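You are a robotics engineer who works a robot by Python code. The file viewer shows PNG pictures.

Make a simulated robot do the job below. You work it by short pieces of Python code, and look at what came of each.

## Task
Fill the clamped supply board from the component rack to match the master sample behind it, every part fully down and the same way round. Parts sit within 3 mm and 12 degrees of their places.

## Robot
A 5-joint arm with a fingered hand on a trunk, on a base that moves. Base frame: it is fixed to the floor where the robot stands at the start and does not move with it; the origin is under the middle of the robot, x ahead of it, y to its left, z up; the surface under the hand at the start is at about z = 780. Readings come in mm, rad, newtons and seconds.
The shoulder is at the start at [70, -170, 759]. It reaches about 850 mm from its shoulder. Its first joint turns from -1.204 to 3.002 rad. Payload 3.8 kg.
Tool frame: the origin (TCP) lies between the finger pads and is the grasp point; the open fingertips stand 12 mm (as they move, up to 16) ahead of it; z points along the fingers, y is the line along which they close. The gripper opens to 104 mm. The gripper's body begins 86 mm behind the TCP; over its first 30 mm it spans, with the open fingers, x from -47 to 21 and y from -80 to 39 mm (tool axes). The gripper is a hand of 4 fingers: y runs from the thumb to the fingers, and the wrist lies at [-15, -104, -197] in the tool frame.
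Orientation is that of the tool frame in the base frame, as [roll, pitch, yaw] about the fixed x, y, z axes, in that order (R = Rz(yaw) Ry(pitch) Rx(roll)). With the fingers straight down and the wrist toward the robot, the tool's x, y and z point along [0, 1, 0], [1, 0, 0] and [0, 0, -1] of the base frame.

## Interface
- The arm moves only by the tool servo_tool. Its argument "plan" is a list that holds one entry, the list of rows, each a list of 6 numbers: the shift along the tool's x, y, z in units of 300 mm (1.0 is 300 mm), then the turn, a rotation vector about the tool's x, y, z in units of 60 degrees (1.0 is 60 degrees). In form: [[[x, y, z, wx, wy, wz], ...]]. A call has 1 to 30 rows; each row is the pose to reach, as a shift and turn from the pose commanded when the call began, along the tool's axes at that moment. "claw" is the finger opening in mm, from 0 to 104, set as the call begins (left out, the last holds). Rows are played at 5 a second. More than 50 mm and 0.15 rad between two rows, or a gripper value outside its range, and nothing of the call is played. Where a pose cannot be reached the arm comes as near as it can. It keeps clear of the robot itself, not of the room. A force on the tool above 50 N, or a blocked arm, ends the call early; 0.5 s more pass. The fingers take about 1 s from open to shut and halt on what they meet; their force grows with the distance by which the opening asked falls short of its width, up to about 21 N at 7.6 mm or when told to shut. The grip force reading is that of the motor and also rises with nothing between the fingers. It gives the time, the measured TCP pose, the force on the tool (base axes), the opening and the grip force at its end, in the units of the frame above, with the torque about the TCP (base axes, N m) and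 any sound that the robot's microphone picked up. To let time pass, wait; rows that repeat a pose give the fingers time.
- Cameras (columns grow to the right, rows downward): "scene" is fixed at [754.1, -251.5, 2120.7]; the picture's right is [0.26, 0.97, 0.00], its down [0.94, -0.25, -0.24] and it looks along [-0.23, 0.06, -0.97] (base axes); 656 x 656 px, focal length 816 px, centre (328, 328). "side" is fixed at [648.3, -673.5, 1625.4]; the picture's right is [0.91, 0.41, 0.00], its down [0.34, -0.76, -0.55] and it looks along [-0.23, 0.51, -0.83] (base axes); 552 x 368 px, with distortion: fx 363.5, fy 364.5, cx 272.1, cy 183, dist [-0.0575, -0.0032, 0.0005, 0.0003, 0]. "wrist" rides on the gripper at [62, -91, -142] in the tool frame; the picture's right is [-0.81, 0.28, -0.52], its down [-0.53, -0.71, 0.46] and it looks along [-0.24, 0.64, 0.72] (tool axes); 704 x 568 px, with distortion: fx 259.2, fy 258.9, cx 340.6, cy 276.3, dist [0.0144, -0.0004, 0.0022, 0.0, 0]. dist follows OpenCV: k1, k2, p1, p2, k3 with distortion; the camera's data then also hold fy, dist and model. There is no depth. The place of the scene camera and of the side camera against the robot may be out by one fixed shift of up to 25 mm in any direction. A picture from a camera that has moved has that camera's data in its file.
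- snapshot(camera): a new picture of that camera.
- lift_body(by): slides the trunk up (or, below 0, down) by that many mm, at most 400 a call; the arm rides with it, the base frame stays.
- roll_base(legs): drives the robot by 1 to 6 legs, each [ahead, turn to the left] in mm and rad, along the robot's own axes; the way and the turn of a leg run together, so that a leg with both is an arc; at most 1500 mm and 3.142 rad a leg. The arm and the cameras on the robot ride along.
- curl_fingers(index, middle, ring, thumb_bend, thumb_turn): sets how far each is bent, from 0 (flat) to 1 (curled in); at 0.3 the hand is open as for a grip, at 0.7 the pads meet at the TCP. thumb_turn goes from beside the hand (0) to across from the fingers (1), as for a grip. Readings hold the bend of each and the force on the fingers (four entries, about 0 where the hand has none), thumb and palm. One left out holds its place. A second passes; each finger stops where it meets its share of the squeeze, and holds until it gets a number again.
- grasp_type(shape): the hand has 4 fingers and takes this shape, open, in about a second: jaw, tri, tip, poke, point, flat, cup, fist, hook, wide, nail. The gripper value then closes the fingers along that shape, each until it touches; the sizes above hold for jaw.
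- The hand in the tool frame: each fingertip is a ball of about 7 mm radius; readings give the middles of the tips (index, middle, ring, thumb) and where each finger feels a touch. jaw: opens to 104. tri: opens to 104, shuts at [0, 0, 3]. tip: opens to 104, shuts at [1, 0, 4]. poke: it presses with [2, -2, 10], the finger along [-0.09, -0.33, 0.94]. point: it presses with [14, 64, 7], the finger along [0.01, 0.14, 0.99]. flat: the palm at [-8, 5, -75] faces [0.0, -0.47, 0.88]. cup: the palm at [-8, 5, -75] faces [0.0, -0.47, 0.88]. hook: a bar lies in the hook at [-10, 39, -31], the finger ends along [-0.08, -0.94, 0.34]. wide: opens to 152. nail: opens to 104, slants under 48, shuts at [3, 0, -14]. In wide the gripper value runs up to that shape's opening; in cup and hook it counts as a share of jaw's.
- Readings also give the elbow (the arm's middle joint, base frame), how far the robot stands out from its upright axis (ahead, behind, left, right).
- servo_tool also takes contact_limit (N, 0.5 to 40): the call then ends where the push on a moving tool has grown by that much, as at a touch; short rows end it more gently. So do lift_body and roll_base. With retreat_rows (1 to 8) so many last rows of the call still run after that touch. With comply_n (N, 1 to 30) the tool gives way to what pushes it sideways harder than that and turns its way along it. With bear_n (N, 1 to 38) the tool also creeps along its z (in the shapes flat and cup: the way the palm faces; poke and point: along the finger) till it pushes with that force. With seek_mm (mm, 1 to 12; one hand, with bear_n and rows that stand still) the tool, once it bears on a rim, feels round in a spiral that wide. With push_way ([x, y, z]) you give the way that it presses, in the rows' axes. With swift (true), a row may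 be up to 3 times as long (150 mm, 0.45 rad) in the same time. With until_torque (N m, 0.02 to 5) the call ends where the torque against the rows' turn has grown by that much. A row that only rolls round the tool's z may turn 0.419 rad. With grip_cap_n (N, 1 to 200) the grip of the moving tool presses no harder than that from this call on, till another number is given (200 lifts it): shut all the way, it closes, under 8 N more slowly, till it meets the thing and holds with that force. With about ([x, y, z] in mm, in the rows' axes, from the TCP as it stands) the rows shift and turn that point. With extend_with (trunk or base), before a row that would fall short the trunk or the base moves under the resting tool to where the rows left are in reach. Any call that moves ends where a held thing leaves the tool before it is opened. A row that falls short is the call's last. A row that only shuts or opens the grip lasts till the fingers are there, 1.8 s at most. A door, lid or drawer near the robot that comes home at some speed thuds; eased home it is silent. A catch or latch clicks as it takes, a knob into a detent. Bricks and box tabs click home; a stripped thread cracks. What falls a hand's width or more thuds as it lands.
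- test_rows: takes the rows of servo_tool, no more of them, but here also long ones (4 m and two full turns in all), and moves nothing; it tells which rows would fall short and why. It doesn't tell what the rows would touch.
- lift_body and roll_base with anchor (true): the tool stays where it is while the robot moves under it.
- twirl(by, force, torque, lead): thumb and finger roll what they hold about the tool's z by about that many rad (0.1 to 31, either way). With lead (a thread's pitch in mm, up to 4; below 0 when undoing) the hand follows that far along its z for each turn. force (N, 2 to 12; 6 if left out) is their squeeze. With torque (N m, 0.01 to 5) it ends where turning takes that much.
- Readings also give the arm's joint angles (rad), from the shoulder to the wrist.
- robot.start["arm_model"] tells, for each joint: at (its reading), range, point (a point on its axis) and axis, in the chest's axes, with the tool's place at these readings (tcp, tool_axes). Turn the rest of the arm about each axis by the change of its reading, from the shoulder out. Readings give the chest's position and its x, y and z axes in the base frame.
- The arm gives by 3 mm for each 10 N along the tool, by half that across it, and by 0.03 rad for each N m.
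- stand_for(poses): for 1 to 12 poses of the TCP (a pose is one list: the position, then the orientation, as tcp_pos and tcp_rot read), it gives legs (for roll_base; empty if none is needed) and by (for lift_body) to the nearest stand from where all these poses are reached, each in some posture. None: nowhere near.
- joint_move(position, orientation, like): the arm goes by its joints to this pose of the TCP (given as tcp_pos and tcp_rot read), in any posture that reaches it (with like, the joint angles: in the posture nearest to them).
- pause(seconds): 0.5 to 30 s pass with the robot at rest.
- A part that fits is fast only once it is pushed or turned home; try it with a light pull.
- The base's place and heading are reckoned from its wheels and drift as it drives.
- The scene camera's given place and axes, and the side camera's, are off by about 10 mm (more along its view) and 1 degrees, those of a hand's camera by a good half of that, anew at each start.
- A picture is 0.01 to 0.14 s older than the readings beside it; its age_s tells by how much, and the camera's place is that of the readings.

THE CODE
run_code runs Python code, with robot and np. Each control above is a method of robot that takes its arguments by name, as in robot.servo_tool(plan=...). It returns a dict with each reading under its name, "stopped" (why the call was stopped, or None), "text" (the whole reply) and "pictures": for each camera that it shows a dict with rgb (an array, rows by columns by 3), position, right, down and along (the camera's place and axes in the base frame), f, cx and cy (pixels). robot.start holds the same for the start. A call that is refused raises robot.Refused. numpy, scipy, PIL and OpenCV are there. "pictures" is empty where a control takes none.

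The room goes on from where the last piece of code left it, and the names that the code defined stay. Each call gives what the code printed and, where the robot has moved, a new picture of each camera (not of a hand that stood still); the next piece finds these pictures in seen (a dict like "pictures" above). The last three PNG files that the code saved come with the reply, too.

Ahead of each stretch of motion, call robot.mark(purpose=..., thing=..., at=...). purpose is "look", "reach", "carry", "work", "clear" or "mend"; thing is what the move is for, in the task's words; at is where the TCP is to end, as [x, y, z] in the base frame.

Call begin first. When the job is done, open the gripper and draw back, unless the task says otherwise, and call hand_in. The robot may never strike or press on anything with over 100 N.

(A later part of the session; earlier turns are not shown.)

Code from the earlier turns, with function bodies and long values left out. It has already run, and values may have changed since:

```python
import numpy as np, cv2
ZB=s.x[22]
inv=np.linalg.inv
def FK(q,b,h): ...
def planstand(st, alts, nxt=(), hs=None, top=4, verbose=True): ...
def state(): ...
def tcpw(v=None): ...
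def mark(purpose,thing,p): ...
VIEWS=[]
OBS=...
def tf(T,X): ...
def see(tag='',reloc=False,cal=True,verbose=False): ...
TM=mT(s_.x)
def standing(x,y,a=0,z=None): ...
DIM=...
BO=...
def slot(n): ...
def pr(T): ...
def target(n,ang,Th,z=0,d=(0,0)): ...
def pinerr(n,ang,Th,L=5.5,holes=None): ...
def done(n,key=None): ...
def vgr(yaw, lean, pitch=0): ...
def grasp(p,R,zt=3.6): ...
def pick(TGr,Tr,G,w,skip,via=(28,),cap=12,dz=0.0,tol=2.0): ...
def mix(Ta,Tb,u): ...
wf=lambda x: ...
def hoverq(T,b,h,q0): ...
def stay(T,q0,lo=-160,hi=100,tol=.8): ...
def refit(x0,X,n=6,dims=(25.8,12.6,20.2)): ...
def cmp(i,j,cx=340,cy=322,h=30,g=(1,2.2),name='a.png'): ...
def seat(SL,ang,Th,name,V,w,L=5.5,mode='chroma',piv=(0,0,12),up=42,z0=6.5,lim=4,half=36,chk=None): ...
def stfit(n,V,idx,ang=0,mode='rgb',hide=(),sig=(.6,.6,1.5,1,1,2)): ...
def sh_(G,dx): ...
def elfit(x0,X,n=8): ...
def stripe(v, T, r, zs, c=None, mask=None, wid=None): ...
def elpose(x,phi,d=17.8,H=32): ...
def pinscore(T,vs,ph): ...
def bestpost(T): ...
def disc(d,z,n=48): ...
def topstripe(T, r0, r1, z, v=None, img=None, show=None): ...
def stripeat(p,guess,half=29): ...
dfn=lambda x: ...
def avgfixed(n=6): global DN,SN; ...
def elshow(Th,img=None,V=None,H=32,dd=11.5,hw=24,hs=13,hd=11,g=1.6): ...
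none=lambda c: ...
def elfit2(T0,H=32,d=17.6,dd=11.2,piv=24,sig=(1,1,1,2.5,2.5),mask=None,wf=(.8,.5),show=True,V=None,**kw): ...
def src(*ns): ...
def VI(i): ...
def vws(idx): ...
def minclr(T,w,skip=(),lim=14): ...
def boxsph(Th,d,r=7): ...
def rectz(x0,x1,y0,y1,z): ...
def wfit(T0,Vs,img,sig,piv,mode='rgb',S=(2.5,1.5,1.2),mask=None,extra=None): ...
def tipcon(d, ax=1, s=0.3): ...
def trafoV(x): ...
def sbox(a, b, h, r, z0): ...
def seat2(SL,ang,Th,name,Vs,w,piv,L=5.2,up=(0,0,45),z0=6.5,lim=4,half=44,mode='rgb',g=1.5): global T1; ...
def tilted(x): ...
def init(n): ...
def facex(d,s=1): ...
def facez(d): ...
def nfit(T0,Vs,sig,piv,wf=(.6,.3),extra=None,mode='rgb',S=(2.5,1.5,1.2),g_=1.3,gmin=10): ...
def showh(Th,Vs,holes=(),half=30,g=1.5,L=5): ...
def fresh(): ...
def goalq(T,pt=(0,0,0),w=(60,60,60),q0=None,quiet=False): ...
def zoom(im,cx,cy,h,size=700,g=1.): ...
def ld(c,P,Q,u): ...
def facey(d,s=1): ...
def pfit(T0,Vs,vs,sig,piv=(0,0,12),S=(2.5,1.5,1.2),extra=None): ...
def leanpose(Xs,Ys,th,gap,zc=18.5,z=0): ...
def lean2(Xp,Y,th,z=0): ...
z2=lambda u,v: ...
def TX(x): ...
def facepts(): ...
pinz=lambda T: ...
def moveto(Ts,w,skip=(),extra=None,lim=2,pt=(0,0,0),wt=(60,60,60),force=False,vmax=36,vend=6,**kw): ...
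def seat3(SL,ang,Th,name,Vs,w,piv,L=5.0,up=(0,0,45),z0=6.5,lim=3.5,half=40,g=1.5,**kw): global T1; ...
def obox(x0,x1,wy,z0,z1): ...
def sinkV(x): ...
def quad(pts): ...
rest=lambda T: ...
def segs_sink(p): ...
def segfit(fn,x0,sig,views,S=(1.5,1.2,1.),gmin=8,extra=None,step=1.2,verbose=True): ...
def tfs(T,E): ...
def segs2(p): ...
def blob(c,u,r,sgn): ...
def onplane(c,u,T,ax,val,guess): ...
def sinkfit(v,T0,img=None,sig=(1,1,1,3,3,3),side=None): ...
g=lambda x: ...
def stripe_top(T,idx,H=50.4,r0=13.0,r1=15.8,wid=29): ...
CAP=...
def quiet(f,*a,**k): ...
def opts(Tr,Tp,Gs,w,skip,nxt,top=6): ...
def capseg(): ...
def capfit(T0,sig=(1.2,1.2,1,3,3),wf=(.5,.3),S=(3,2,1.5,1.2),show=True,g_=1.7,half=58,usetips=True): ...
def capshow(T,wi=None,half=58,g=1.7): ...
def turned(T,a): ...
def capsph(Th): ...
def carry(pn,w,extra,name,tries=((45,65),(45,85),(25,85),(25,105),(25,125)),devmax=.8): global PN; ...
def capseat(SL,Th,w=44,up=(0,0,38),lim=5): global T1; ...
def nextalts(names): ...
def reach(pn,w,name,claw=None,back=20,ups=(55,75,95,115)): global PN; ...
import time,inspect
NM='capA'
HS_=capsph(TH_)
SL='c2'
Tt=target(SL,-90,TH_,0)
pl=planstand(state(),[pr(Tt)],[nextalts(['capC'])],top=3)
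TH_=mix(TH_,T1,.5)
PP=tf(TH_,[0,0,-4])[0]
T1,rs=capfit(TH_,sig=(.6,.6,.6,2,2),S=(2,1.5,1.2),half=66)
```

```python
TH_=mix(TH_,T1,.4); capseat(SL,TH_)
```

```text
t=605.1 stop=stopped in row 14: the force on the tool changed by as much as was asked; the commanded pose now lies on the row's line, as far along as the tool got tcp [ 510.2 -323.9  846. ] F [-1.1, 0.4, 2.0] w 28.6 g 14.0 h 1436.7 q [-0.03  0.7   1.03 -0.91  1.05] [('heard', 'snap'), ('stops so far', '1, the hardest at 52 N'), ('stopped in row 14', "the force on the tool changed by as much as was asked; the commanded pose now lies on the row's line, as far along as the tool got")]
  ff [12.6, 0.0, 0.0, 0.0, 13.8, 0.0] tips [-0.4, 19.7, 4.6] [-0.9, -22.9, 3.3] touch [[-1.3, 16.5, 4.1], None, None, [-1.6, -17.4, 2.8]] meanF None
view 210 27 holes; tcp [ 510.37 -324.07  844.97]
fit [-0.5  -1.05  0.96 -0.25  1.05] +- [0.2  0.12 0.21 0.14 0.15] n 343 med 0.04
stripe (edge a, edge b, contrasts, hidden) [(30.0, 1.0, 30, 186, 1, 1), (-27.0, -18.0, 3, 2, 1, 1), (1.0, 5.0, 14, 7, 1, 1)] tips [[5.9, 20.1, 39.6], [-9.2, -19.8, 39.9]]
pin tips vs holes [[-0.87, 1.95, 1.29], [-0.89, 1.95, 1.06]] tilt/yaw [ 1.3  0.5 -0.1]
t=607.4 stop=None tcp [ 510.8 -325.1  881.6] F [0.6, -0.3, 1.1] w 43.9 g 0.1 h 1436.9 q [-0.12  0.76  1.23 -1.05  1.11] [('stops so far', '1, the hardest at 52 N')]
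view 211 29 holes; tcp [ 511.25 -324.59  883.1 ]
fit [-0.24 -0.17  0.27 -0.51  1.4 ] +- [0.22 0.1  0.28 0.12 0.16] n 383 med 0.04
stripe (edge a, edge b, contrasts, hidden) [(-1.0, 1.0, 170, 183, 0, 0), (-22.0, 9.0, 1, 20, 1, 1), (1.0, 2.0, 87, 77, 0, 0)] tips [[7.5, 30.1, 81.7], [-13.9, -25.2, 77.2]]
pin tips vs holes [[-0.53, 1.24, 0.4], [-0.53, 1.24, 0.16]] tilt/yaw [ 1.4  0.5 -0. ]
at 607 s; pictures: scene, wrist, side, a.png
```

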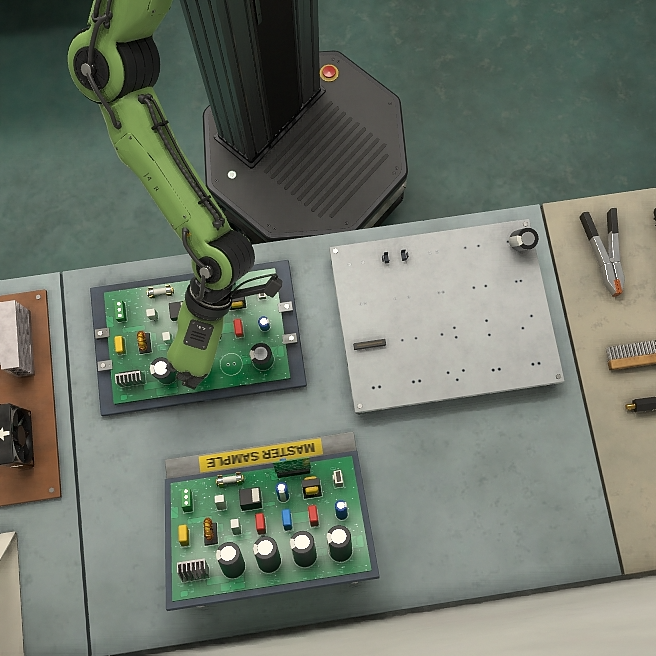

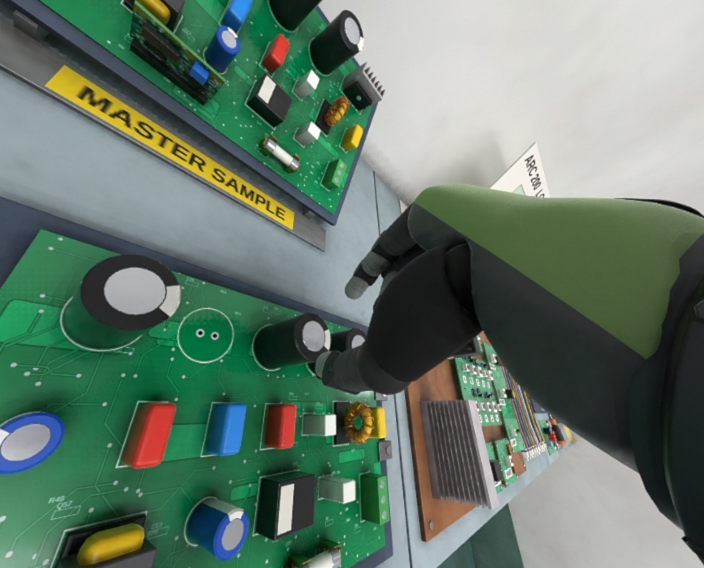

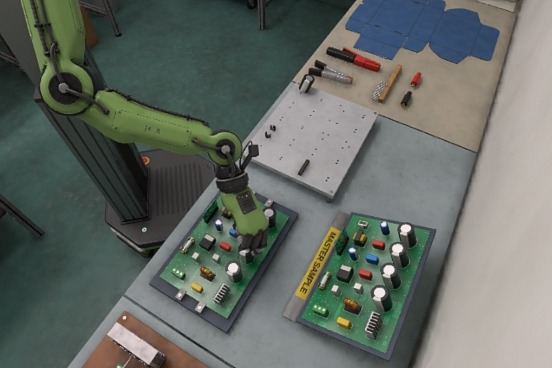

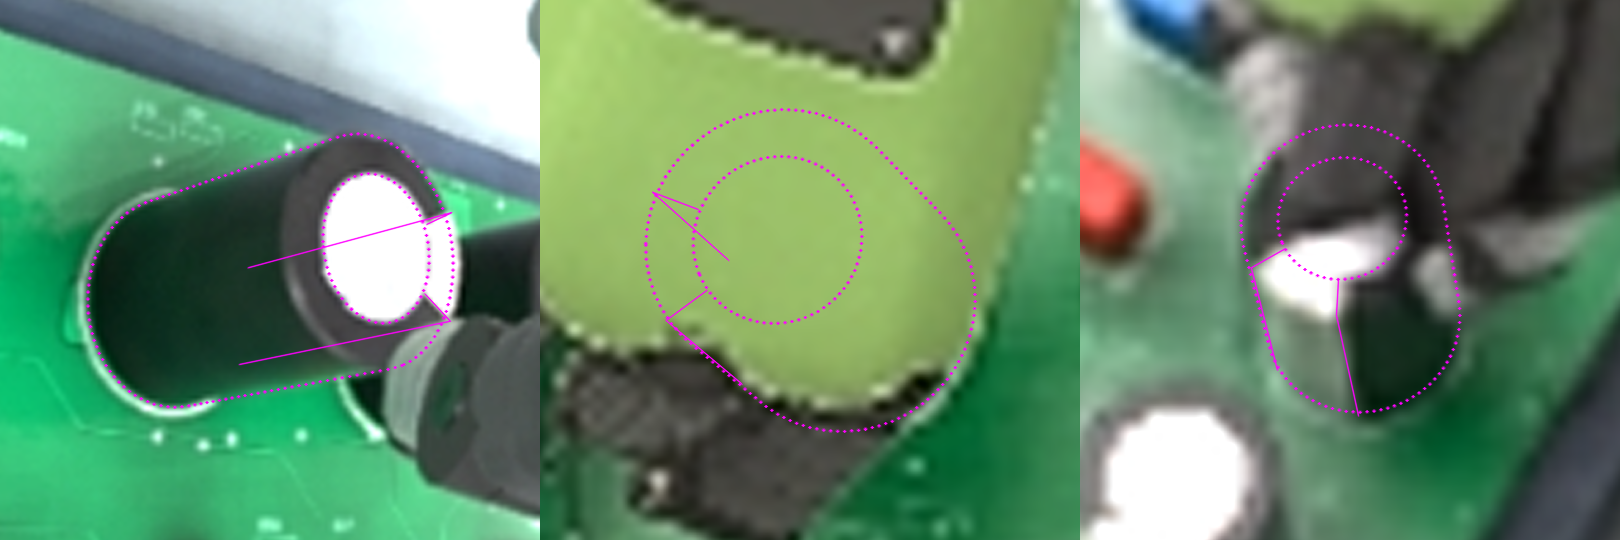

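```python
n='capC'; SL='c3'
print(CAP[n].round(2))
t0=time.time()
R_=opts(CAP[n],standing(*slot(SL),-90,ZB),[((n,SL,y,l),grasp([0,0,41],vgr(y,l))) for y in (65,75,90,105) for l in (0,15)],44,(n,),[])
print(time.time()-t0)
```

```text
[[  0.07   0.96   0.28 375.28]
 [ -1.     0.07   0.02 226.88]
 [ -0.    -0.28   0.96 830.87]
 [  0.     0.     0.     1.  ]]
('capC', 'c3', 90, 0) c=3.26 leg -0,23 h 1437 [ 0.29  0.31  1.21 -1.31  1.  ] [] []
('capC', 'c3', 105, 15) c=3.52 leg -0,30 h 1437 [ 0.25  0.39  1.22 -1.33  0.74] [] []
('capC', 'c3', 65, 0) c=3.70 leg -0,32 h 1437 [ 0.3   0.41  1.13 -1.54  1.46] [] []
('capC', 'c3', 90, 15) c=3.76 leg 0,34 h 1437 [ 0.28  0.44  1.14 -1.47  0.99] [] []
('capC', 'c3', 75, 0) c=3.77 leg -0,29 h 1437 [ 0.28  0.39  1.19 -1.45  1.29] [] []
('capC', 'c3', 75, 15) c=3.94 leg -0,37 h 1437 [ 0.35  0.46  0.99 -1.57  1.2 ] [] []
5.451803207397461
at 607 s; pictures: none, as the robot has not moved
```

```python
for c_,lab,G_,pn in R_[:4]:
    st=pn['st']; print(lab,np.round(st,2))
    F=FK(st[4:],st[:3],st[3]); D=inv(pn['T'])@F
    from scipy.spatial.transform import Rotation as Rot
    print('  err',D[:3,3].round(1),np.degrees(Rot.from_matrix(D[:3,:3]).as_rotvec()).round(1))
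print(state().round(2))
```

```text
('capC', 'c3', 90, 0) [-139.5   -81.7     1.13 1436.9     0.29    0.31    1.21   -1.31    1.  ]
  err [ 0. -0.  0.] [-0. -0.  0.]
('capC', 'c3', 105, 15) [-139.5   -81.7     1.23 1436.9     0.25    0.39    1.22   -1.33    0.74]
  err [ 0. -0.  0.] [-0. -0.  0.]
('capC', 'c3', 65, 0) [-139.5   -81.7     1.27 1436.9     0.3     0.41    1.13   -1.54    1.46]
  err [ 0. -0.  0.] [-0. -0.  0.]
('capC', 'c3', 90, 15) [-139.5   -81.7     1.31 1436.9     0.28    0.44    1.14   -1.47    0.99]
  err [-0.  0. -0.] [ 0.  0. -0.]
[-139.5   -81.7     0.72 1436.9    -0.12    0.76    1.23   -1.05    1.11]
at 607 s; pictures: none, as the robot has not moved
```

```python
c_,lab,GC,pn=R_[0]; NM='capC'; TG=CAP[NM]@GC
reach(pn,46,'large capacitor')
T1,rs=capfit(inv(tcpw())@CAP[NM],sig=(1.5,1.5,1,3,3),usetips=False,half=60)
print((inv(CAP[NM])@tcpw()@T1).round(2))
```

```text
rows 11 dh 0 arm path ({}, (201, 'B_c4')) min sv 0.35 drive ({}, (213, 'capC'), -139) end [388. 228. 929.] []
t=610.0 stop=None tcp [466.1  -8.3 927. ] F [-0.4, 1.0, 0.4] w 45.3 g 0.1 h 1436.9 q [ 0.28  0.34  1.41 -1.5   1.  ] [('stops so far', '1, the hardest at 52 N')]
t=611.9 stop=None tcp [391.3 219.6 928.1] F [-0.7, 0.5, -0.1] w 45.3 g 0.1 h 1436.2 q [ 0.28  0.34  1.41 -1.51  0.99] [('stops so far', '1, the hardest at 52 N')]
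base [-139.5  -79.9] 63.58
relocate score 3.6/5 shift [ 1.  -7.5] deg -0.75
view 212 5 holes; tcp [387.77 225.87 927.92]
stand [-138.  -84.] 64.7 planned [-139.  -82.] 64.5
residual [0.  0.1 0. ]
fit [ 0.45 -0.36 -0.92 -0.62 -0.03] +- [0.11 0.2  0.31 0.2  0.13] n 412 med 0.05
stripe (edge a, edge b, contrasts, hidden) [(-1.0, 0.0, 174, 159, 0, 0), (3.0, -18.0, 144, 110, 1, 1), (6.0, 3.0, 76, 37, 0, 0)] tips [[1.6, 14.0, 94.0], [1.2, -46.8, 93.5]]
[[ 1.    0.   -0.    0.47]
 [ 0.    1.    0.01 -0.81]
 [ 0.   -0.01  1.   -0.92]
 [ 0.    0.    0.    1.  ]]
at 612 s; pictures: scene, wrist, side, a.png
```

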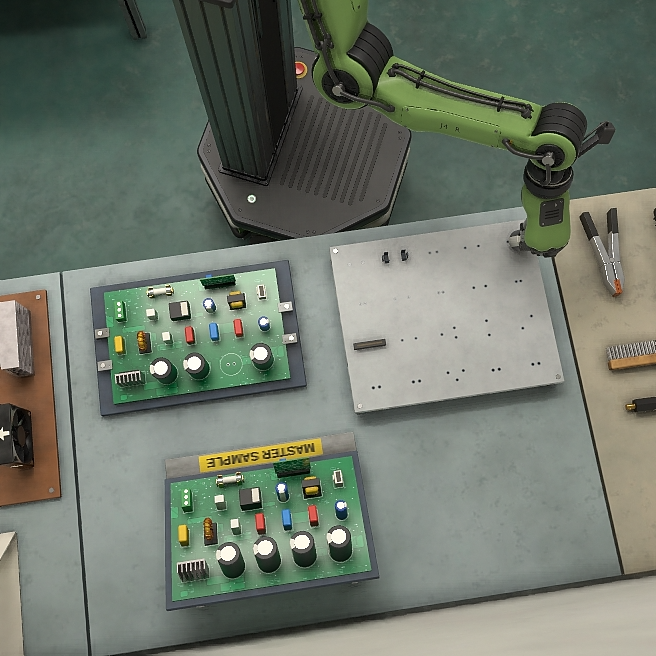

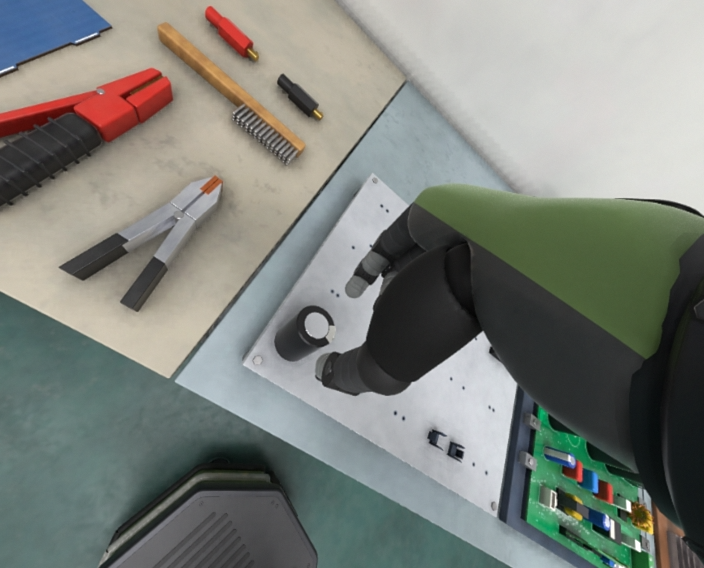

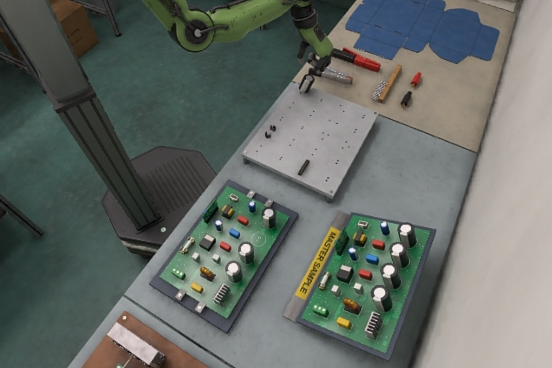

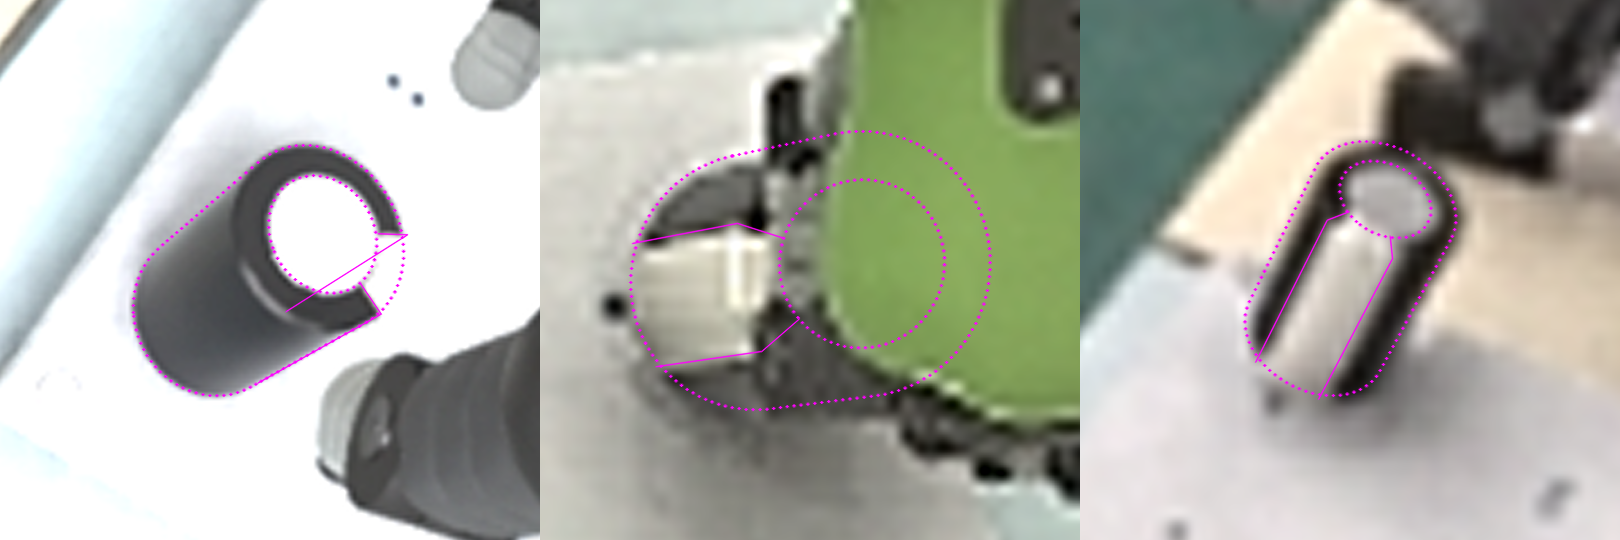

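```python
CAP[NM]=tcpw()@mix(inv(tcpw())@CAP[NM],T1,.6); TG=CAP[NM]@GC
pick(TG,CAP[NM],GC,45,skip=(),via=(24,),cap=14)
TH_=inv(tcpw())@CAP[NM]
T1,rs=capfit(TH_,sig=(2,2,1.5,5,5),S=(5,3,2,1.5,1.2))
print((inv(TH_)@T1).round(2))
```

```text
stale view, looking again
view 213 5 holes; tcp [387.79 225.87 927.93]
near {('index', 'capC'): 1.7}
goal err [-0.  0. -0.] deg [-0.  -0.1 -0. ] q [ 0.3   0.31  1.2  -1.31  1.  ]
t=615.0 stop=None tcp [387.9 227.7 872.3] F [0.2, -0.5, -0.3] w 45.3 g 0.1 h 1436.2 q [ 0.3   0.31  1.2  -1.31  1.  ] [('stops so far', '1, the hardest at 52 N')]
  ff [0.0, 0.0, 0.1, 0.1, 0.1, 0.1] tips [-0.4, 29.8, 4.3] [-0.2, -31.0, 2.9] touch None meanF None
view 214 5 holes; tcp [388.9  227.2  872.12]
grasp off [ 0.19  1.56 -0.62] [ 0.1  0.2 -0.3]
t=616.9 stop=None tcp [388.6 227.2 872.3] F [-0.3, -0.1, 0.8] w 30.1 g 13.7 h 1436.2 q [ 0.3   0.31  1.2  -1.31  1.  ] [('stops so far', '1, the hardest at 52 N')]
  ff [12.9, 0.0, 0.1, 0.0, 12.7, 0.0] tips [0.9, 21.1, 4.5] [-0.6, -23.1, 3.5] touch [[0.9, 17.1, 3.0], None, None, [-1.1, -17.9, 3.2]] meanF [0.17, 0.16, 0.02]
view 215 6 holes; tcp [389.05 226.94 872.08]
tips [[407.9, 229.1, 35.2], [366.0, 224.9, 48.9]]
fit [ 0.28  1.72  1.56 -1.52 -0.01] +- [0.09 0.17 0.22 0.16 0.14] n 368 med 0.05
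stripe (edge a, edge b, contrasts, hidden) [(3.0, 3.0, 54, 131, 1, 1), (9.0, -30.0, 3, 2, 1, 1), (8.0, 7.0, 34, 20, 0, 0)] tips [[-0.6, 21.2, 38.5], [0.6, -23.1, 38.2]]
[[ 1.    0.   -0.    0.29]
 [ 0.    1.    0.03  0.63]
 [ 0.   -0.03  1.    1.57]
 [ 0.    0.    0.    1.  ]]
at 617 s; pictures: scene, wrist, side, a.png
```

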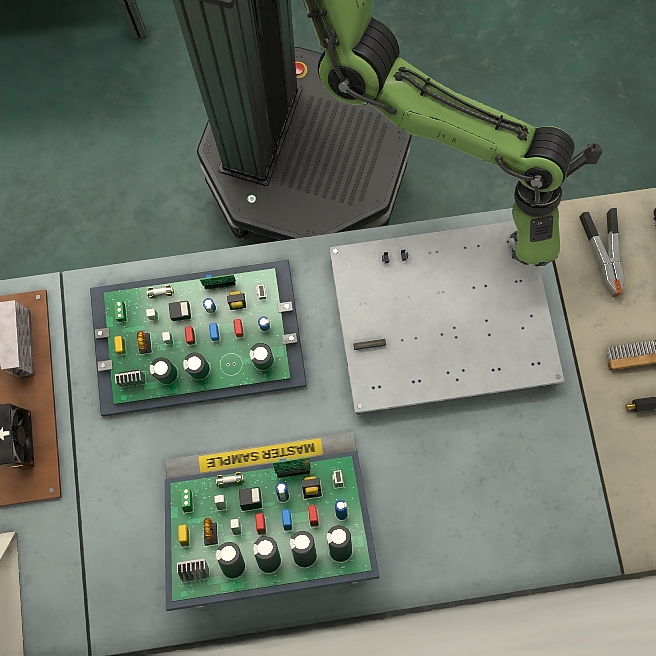

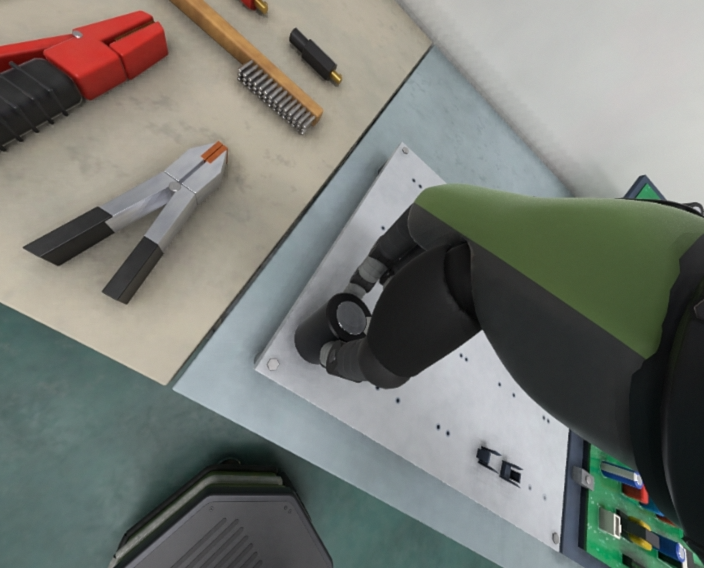

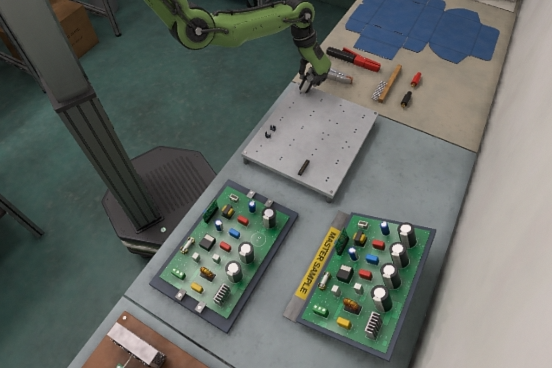

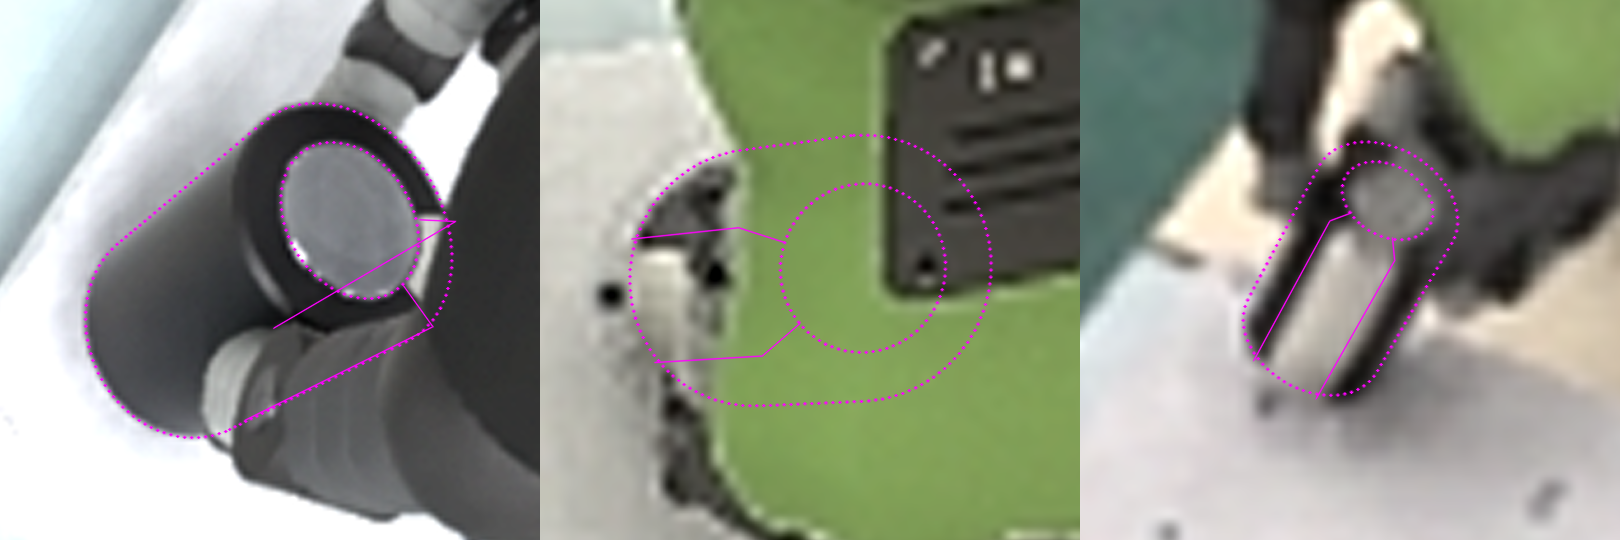

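```python
TH_=turned(mix(TH_,T1,.8),3); OBS.pop(NM); HS_=capsph(TH_); SL='c3'
Tt=target(SL,-90,TH_,0)
pl=planstand(state(),[pr(Tt)],top=3)
```

```text
c=1.94 alt0 leg 41,-8.4 base -118,-48,56 h 1436 q [-0.7   0.93  1.13 -0.28  1.71] k 1.7 kz 0.4 e 0.00 detour 20
c=2.84 alt0 leg 128,-19.6 base -65,21,45 h 1436 q [-0.68  0.92  1.2  -0.25  1.54] k 1.8 kz 0.7 e 0.00 detour 69
c=2.88 alt0 leg -94,12.1 base -170,-172,77 h 1436 q [-0.81  0.92  1.02 -0.32  2.05] k 1.5 kz 0.2 e 0.00 detour 155
at 617 s; pictures: none, as the robot has not moved
```

```python
carry(pl[0],30,HS_,'large capacitor',devmax=2)
T1,rs=capfit(TH_,sig=(1.2,1.2,1,5,5),S=(5,3,2,1.5,1.2))
print((inv(TH_)@T1).round(2))
```

```text
rows 15 dh 0 arm path ({}, (196, 'rclip1')) min sv 0.23 drive ({('held', 'B_c4'): 8.1}, (213, 'B_card'), -118) end [ 509. -275.  908.] []
rows 15 dh 0 arm path ({}, (205, 'rclip1')) min sv 0.17 drive ({}, (216, 'B_card'), -118) end [ 509. -275.  928.] []
sideways at 6 mm 0.43
t=620.4 stop=None tcp [ 516.1 -216.4  929.3] F [-0.5, -0.2, -0.9] w 30.1 g 14.5 h 1436.6 q [-1.06  1.27  1.58 -0.83  2.11] [('stops so far', '1, the hardest at 52 N')]
t=621.9 stop=None tcp [ 509.9 -272.5  928.5] F [1.0, 0.2, -0.3] w 30.1 g 14.0 h 1437.4 q [-1.06  1.28  1.58 -0.82  2.11] [('stops so far', '1, the hardest at 52 N')]
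base [-117.6  -49.6] 56.35
relocate score 1.6/2 shift [1.75 2.75] deg -1.25
view 216 30 holes; tcp [ 508.34 -274.16  928.84]
stand [-118.  -48.] 56.0 planned [-118.  -48.] 56.1
residual [ 0.  -0.1  0. ]
  ff [12.5, 0.1, 0.1, 0.0, 12.6, 0.0] tips [0.9, 21.1, 4.5] [0.7, -23.2, 3.2] touch [[0.7, 16.5, 4.1], None, None, [0.4, -18.0, 2.7]] meanF None
fit [-0.2   0.41  0.11  0.09  0.77] +- [0.09 0.17 0.23 0.14 0.1 ] n 358 med 0.02
stripe (edge a, edge b, contrasts, hidden) [(-1.0, -1.0, 77, 122, 1, 1), (-25.0, 19.0, 2, 76, 1, 1), (5.0, 8.0, 3, 21, 1, 1)] tips [[0.8, 21.1, 38.6], [-1.6, -23.2, 38.9]]
[[ 1.    0.    0.01 -0.75]
 [ 0.    1.   -0.    0.47]
 [-0.01  0.    1.    0.11]
 [ 0.    0.    0.    1.  ]]
at 622 s; pictures: scene, wrist, side, a.png
```

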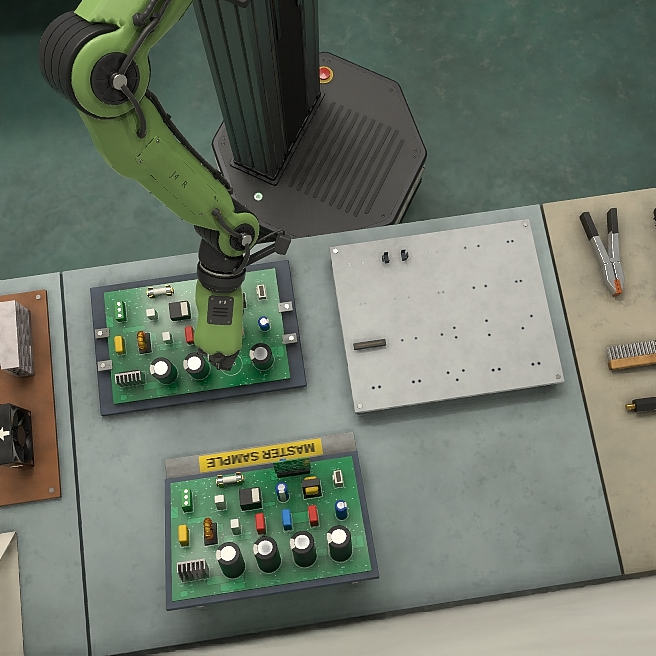

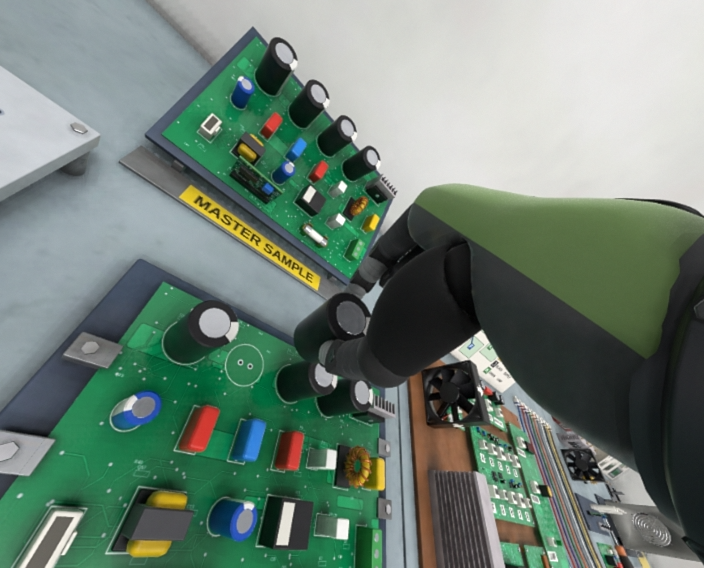

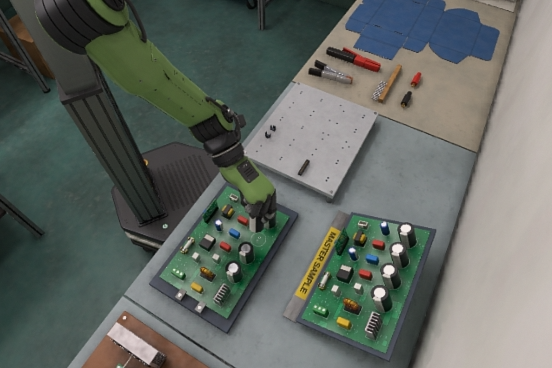

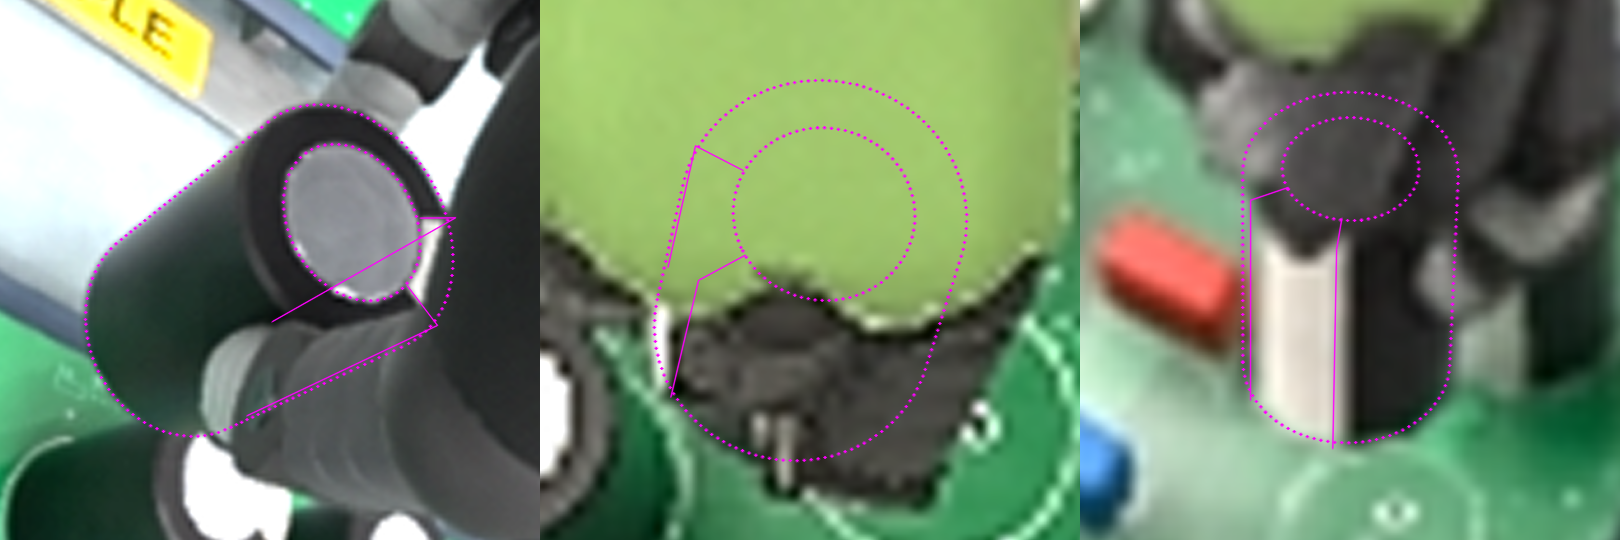

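```python
TH_=mix(TH_,T1,.6)
PP=tf(TH_,[0,0,-4])[0]
mark('carry','large capacitor',target(SL,-90,TH_,8.5)[:3,3])
moveto([target(SL,-90,TH_,58),target(SL,-90,TH_,32),target(SL,-90,TH_,8.5)],30,pt=PP,skip=('board',),extra=HS_,vmax=24,vend=4)
see()
T1,rs=capfit(TH_,sig=(.6,.6,.6,2,2),S=(2,1.5,1.2),half=66)
pinerr(SL,-90,T1,L=5)
```

```text
ori err [-0.   0.1 -0. ] pos err [-0.  -0.1  0. ] near {}
t=624.0 stop=None tcp [ 506.7 -275.7  852.1] F [-0.1, 0.8, -0.4] w 30.0 g 14.5 h 1438.4 q [-0.74  0.96  1.17 -0.3   1.75] [('stops so far', '1, the hardest at 52 N')]
view 217 26 holes; tcp [ 507.64 -275.59  852.16]
fit [-0.03  0.17  0.2  -0.06  0.05] +- [0.09 0.16 0.2  0.15 0.11] n 354 med 0.02
stripe (edge a, edge b, contrasts, hidden) [(-2.0, 0.0, 62, 131, 1, 1), (-25.0, 30.0, 1, 2, 1, 1), (8.0, -11.0, -1, 12, 1, 1)] tips [[0.8, 21.1, 38.5], [-1.6, -23.2, 38.7]]
pin tips vs holes [[-0.87, -0.24, 4.3], [-0.84, -0.24, 4.26]] tilt/yaw [0.3 0.2 0.2]
at 624 s; pictures: scene, wrist, side, a.png
```

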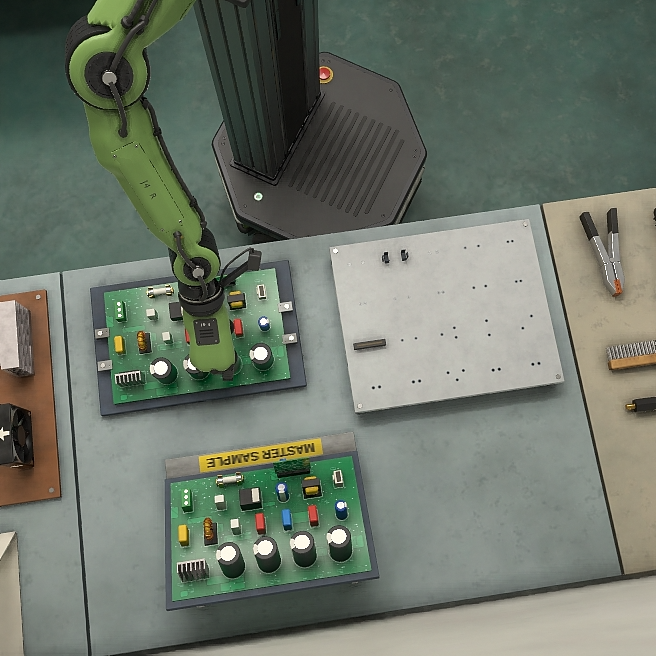

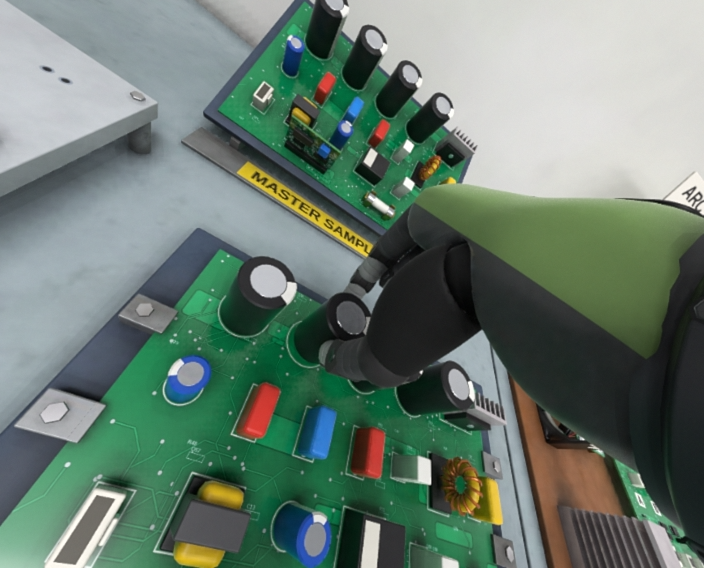

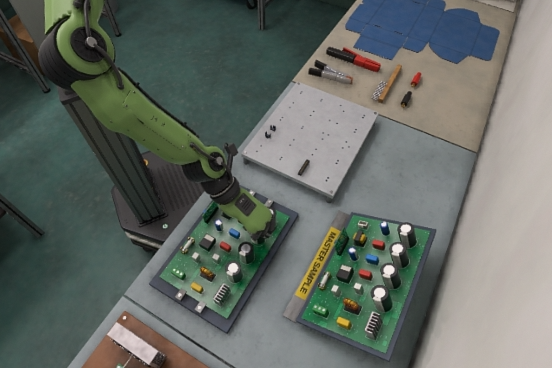

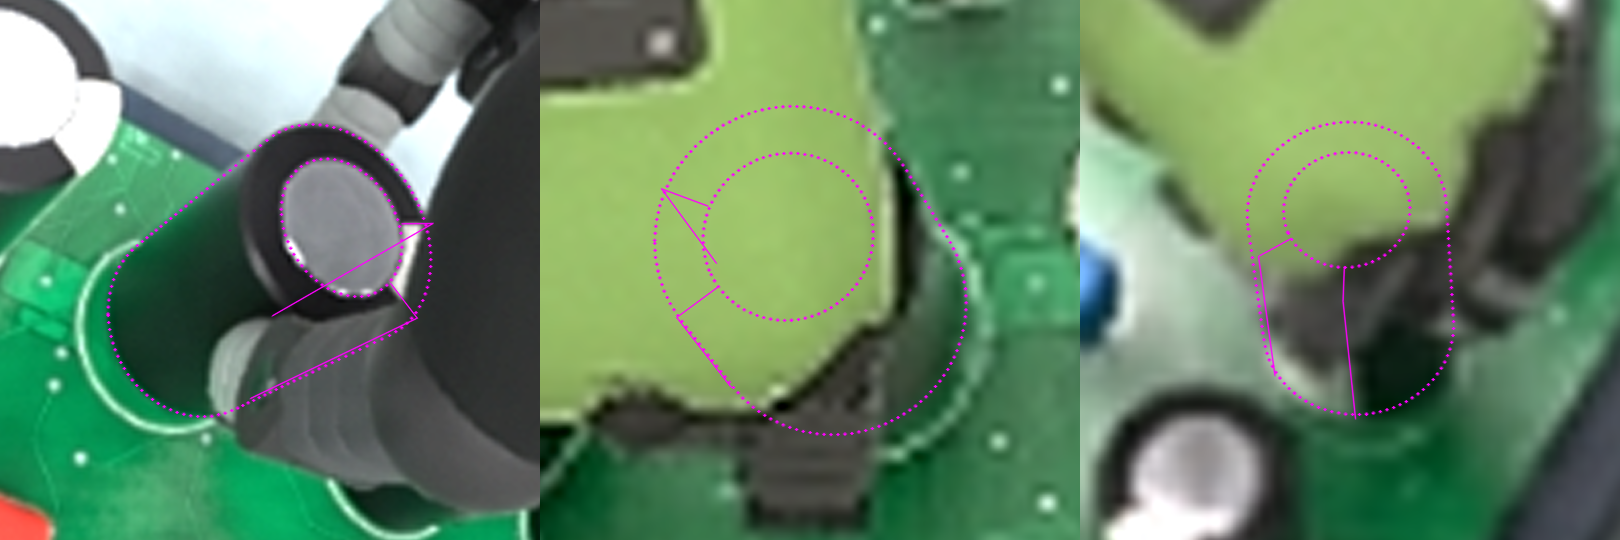

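```python
TH_=mix(TH_,T1,.4); capseat(SL,TH_,up=(0,0,42))
```

```text
t=627.1 stop=stopped in row 13: the force on the tool changed by as much as was asked; the commanded pose now lies on the row's line, as far along as the tool got tcp [ 507.9 -275.3  843.6] F [0.3, 0.2, 1.5] w 29.5 g 14.3 h 1438.4 q [-0.69  0.93  1.13 -0.3   1.7 ] [('heard', 'snap'), ('stops so far', '1, the hardest at 52 N'), ('stopped in row 13', "the force on the tool changed by as much as was asked; the commanded pose now lies on the row's line, as far along as the tool got")]
  ff [13.2, 0.0, 0.1, 0.1, 12.7, 0.0] tips [0.9, 21.1, 4.5] [0.6, -22.2, 3.6] touch [[1.2, 17.3, 3.7], None, None, [-0.1, -16.7, 3.2]] meanF None
view 218 26 holes; tcp [ 507.83 -275.03  843.36]
fit [-0.45 -0.43  1.14 -0.87  0.59] +- [0.1  0.17 0.22 0.16 0.11] n 355 med 0.04
stripe (edge a, edge b, contrasts, hidden) [(-1.0, 0.0, 49, 137, 1, 1), (-11.0, 20.0, 1, 2, 1, 1), (2.0, -10.0, -1, 13, 1, 1)] tips [[1.2, 21.7, 37.8], [-1.0, -21.6, 37.0]]
pin tips vs holes [[-1.51, 0.95, 1.54], [-1.55, 0.95, 1.44]] tilt/yaw [ 0.6  0.7 -0.2]
t=630.2 stop=None tcp [ 507.9 -275.8  885.9] F [-0.7, -0.5, -0.2] w 44.1 g 0.0 h 1438.4 q [-0.9   1.11  1.32 -0.39  1.96] [('stops so far', '1, the hardest at 52 N')]
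view 219 28 holes; tcp [ 508.29 -274.16  885.27]
fit [-0.25 -0.4   0.79 -0.67  0.58] +- [0.12 0.17 0.35 0.14 0.11] n 384 med 0.03
stripe (edge a, edge b, contrasts, hidden) [(8.0, 1.0, 78, 180, 1, 0), (30.0, 23.0, 2, 8, 1, 1), (4.0, -10.0, 87, 40, 1, 0)] tips [[1.2, 27.9, 80.9], [-2.5, -30.2, 80.5]]
pin tips vs holes [[-0.88, 0.67, 0.85], [-0.88, 0.67, 0.75]] tilt/yaw [0.6 0.7 0. ]
at 630 s; pictures: scene, wrist, side, a.png
```

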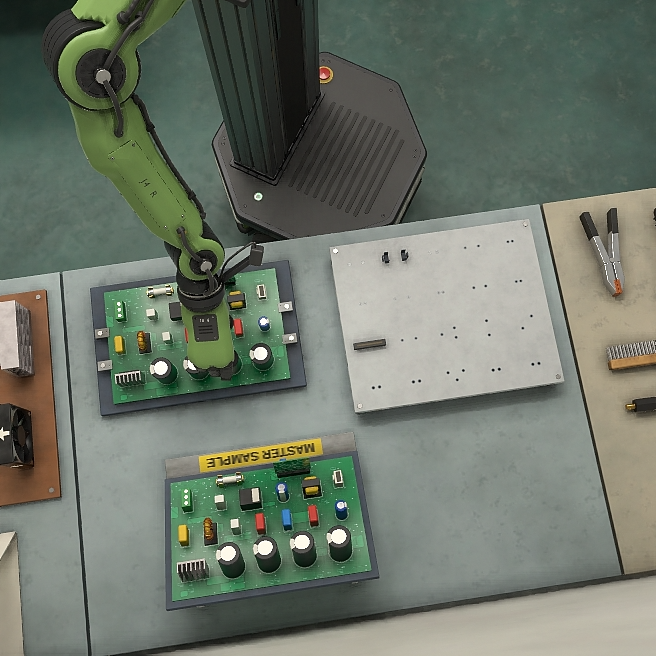

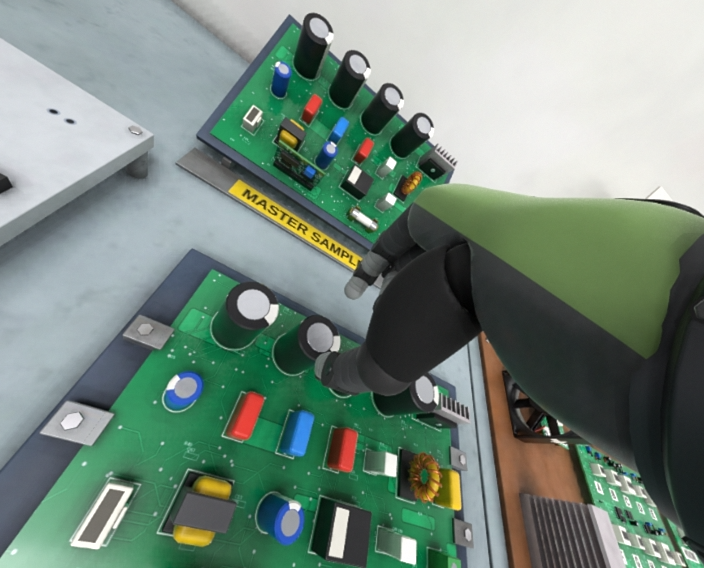

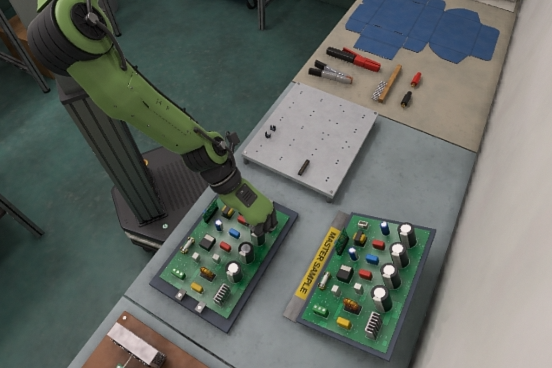

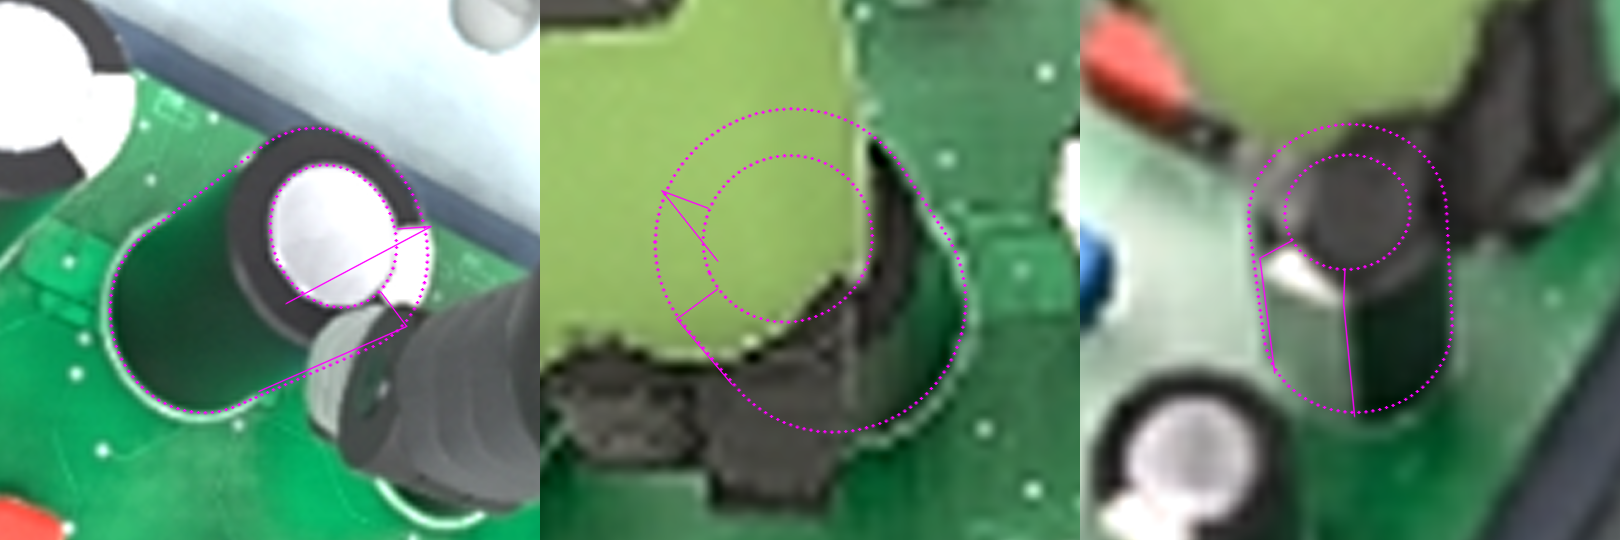

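```python
for k,v in BO.items(): print(k,v[0],np.round(v[1][:3,3],1),np.round(np.degrees(np.arctan2(v[1][1,0],v[1][0,0]))),np.round(v[2],1) if not isinstance(v[2],dict) else v[2], np.round(slot(k),1))
print(DIM)
for k in ('VC','VB','Vd','VF','VK','VTAB','VCH','VP','VO','VO2','VW','V21','VE','VR','VWs','VWn','VT','VS','ES','DISC'):
    v=globals().get(k)
    try:
        if isinstance(v,np.ndarray): print(k,v.shape,v.min(0).round(1),v.max(0).round(1))
        else: print(k,type(v),[ (np.shape(a),np.min(a,0).round(1),np.max(a,0).round(1)) for a in v][:6])
    except Exception as e: print(k,type(v),e)
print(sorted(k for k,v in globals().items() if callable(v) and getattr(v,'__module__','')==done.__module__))
print(len(VIEWS),[v['i'] for v in VIEWS[-5:]],TM.round(2))
```

```text
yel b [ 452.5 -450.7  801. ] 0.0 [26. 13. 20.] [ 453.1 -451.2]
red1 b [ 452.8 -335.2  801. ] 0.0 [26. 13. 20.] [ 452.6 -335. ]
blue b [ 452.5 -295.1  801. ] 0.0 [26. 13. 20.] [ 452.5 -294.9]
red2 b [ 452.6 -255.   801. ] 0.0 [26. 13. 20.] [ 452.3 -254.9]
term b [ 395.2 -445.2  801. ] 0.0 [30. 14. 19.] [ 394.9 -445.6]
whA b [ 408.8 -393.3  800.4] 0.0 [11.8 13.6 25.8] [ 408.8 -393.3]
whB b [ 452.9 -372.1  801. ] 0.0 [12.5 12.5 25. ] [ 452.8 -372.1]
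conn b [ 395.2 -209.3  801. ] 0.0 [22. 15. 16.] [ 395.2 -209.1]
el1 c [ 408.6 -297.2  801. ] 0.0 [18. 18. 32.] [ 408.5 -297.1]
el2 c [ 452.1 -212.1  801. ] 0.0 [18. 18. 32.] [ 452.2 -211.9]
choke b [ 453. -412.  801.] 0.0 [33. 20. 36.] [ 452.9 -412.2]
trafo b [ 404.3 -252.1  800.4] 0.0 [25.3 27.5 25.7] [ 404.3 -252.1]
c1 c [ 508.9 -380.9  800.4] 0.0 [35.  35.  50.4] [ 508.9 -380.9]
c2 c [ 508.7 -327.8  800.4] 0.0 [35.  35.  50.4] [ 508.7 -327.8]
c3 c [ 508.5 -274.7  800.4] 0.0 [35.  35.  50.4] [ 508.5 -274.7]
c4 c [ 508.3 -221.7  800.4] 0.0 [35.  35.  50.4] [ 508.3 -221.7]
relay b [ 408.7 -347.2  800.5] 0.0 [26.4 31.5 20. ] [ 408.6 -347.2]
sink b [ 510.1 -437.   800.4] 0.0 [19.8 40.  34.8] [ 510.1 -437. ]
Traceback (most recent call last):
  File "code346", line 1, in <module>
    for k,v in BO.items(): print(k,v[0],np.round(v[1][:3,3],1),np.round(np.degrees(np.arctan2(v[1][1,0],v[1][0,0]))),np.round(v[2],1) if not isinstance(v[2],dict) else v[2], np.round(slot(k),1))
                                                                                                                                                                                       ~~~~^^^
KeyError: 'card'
at 630 s; pictures: none, as the robot has not moved
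```

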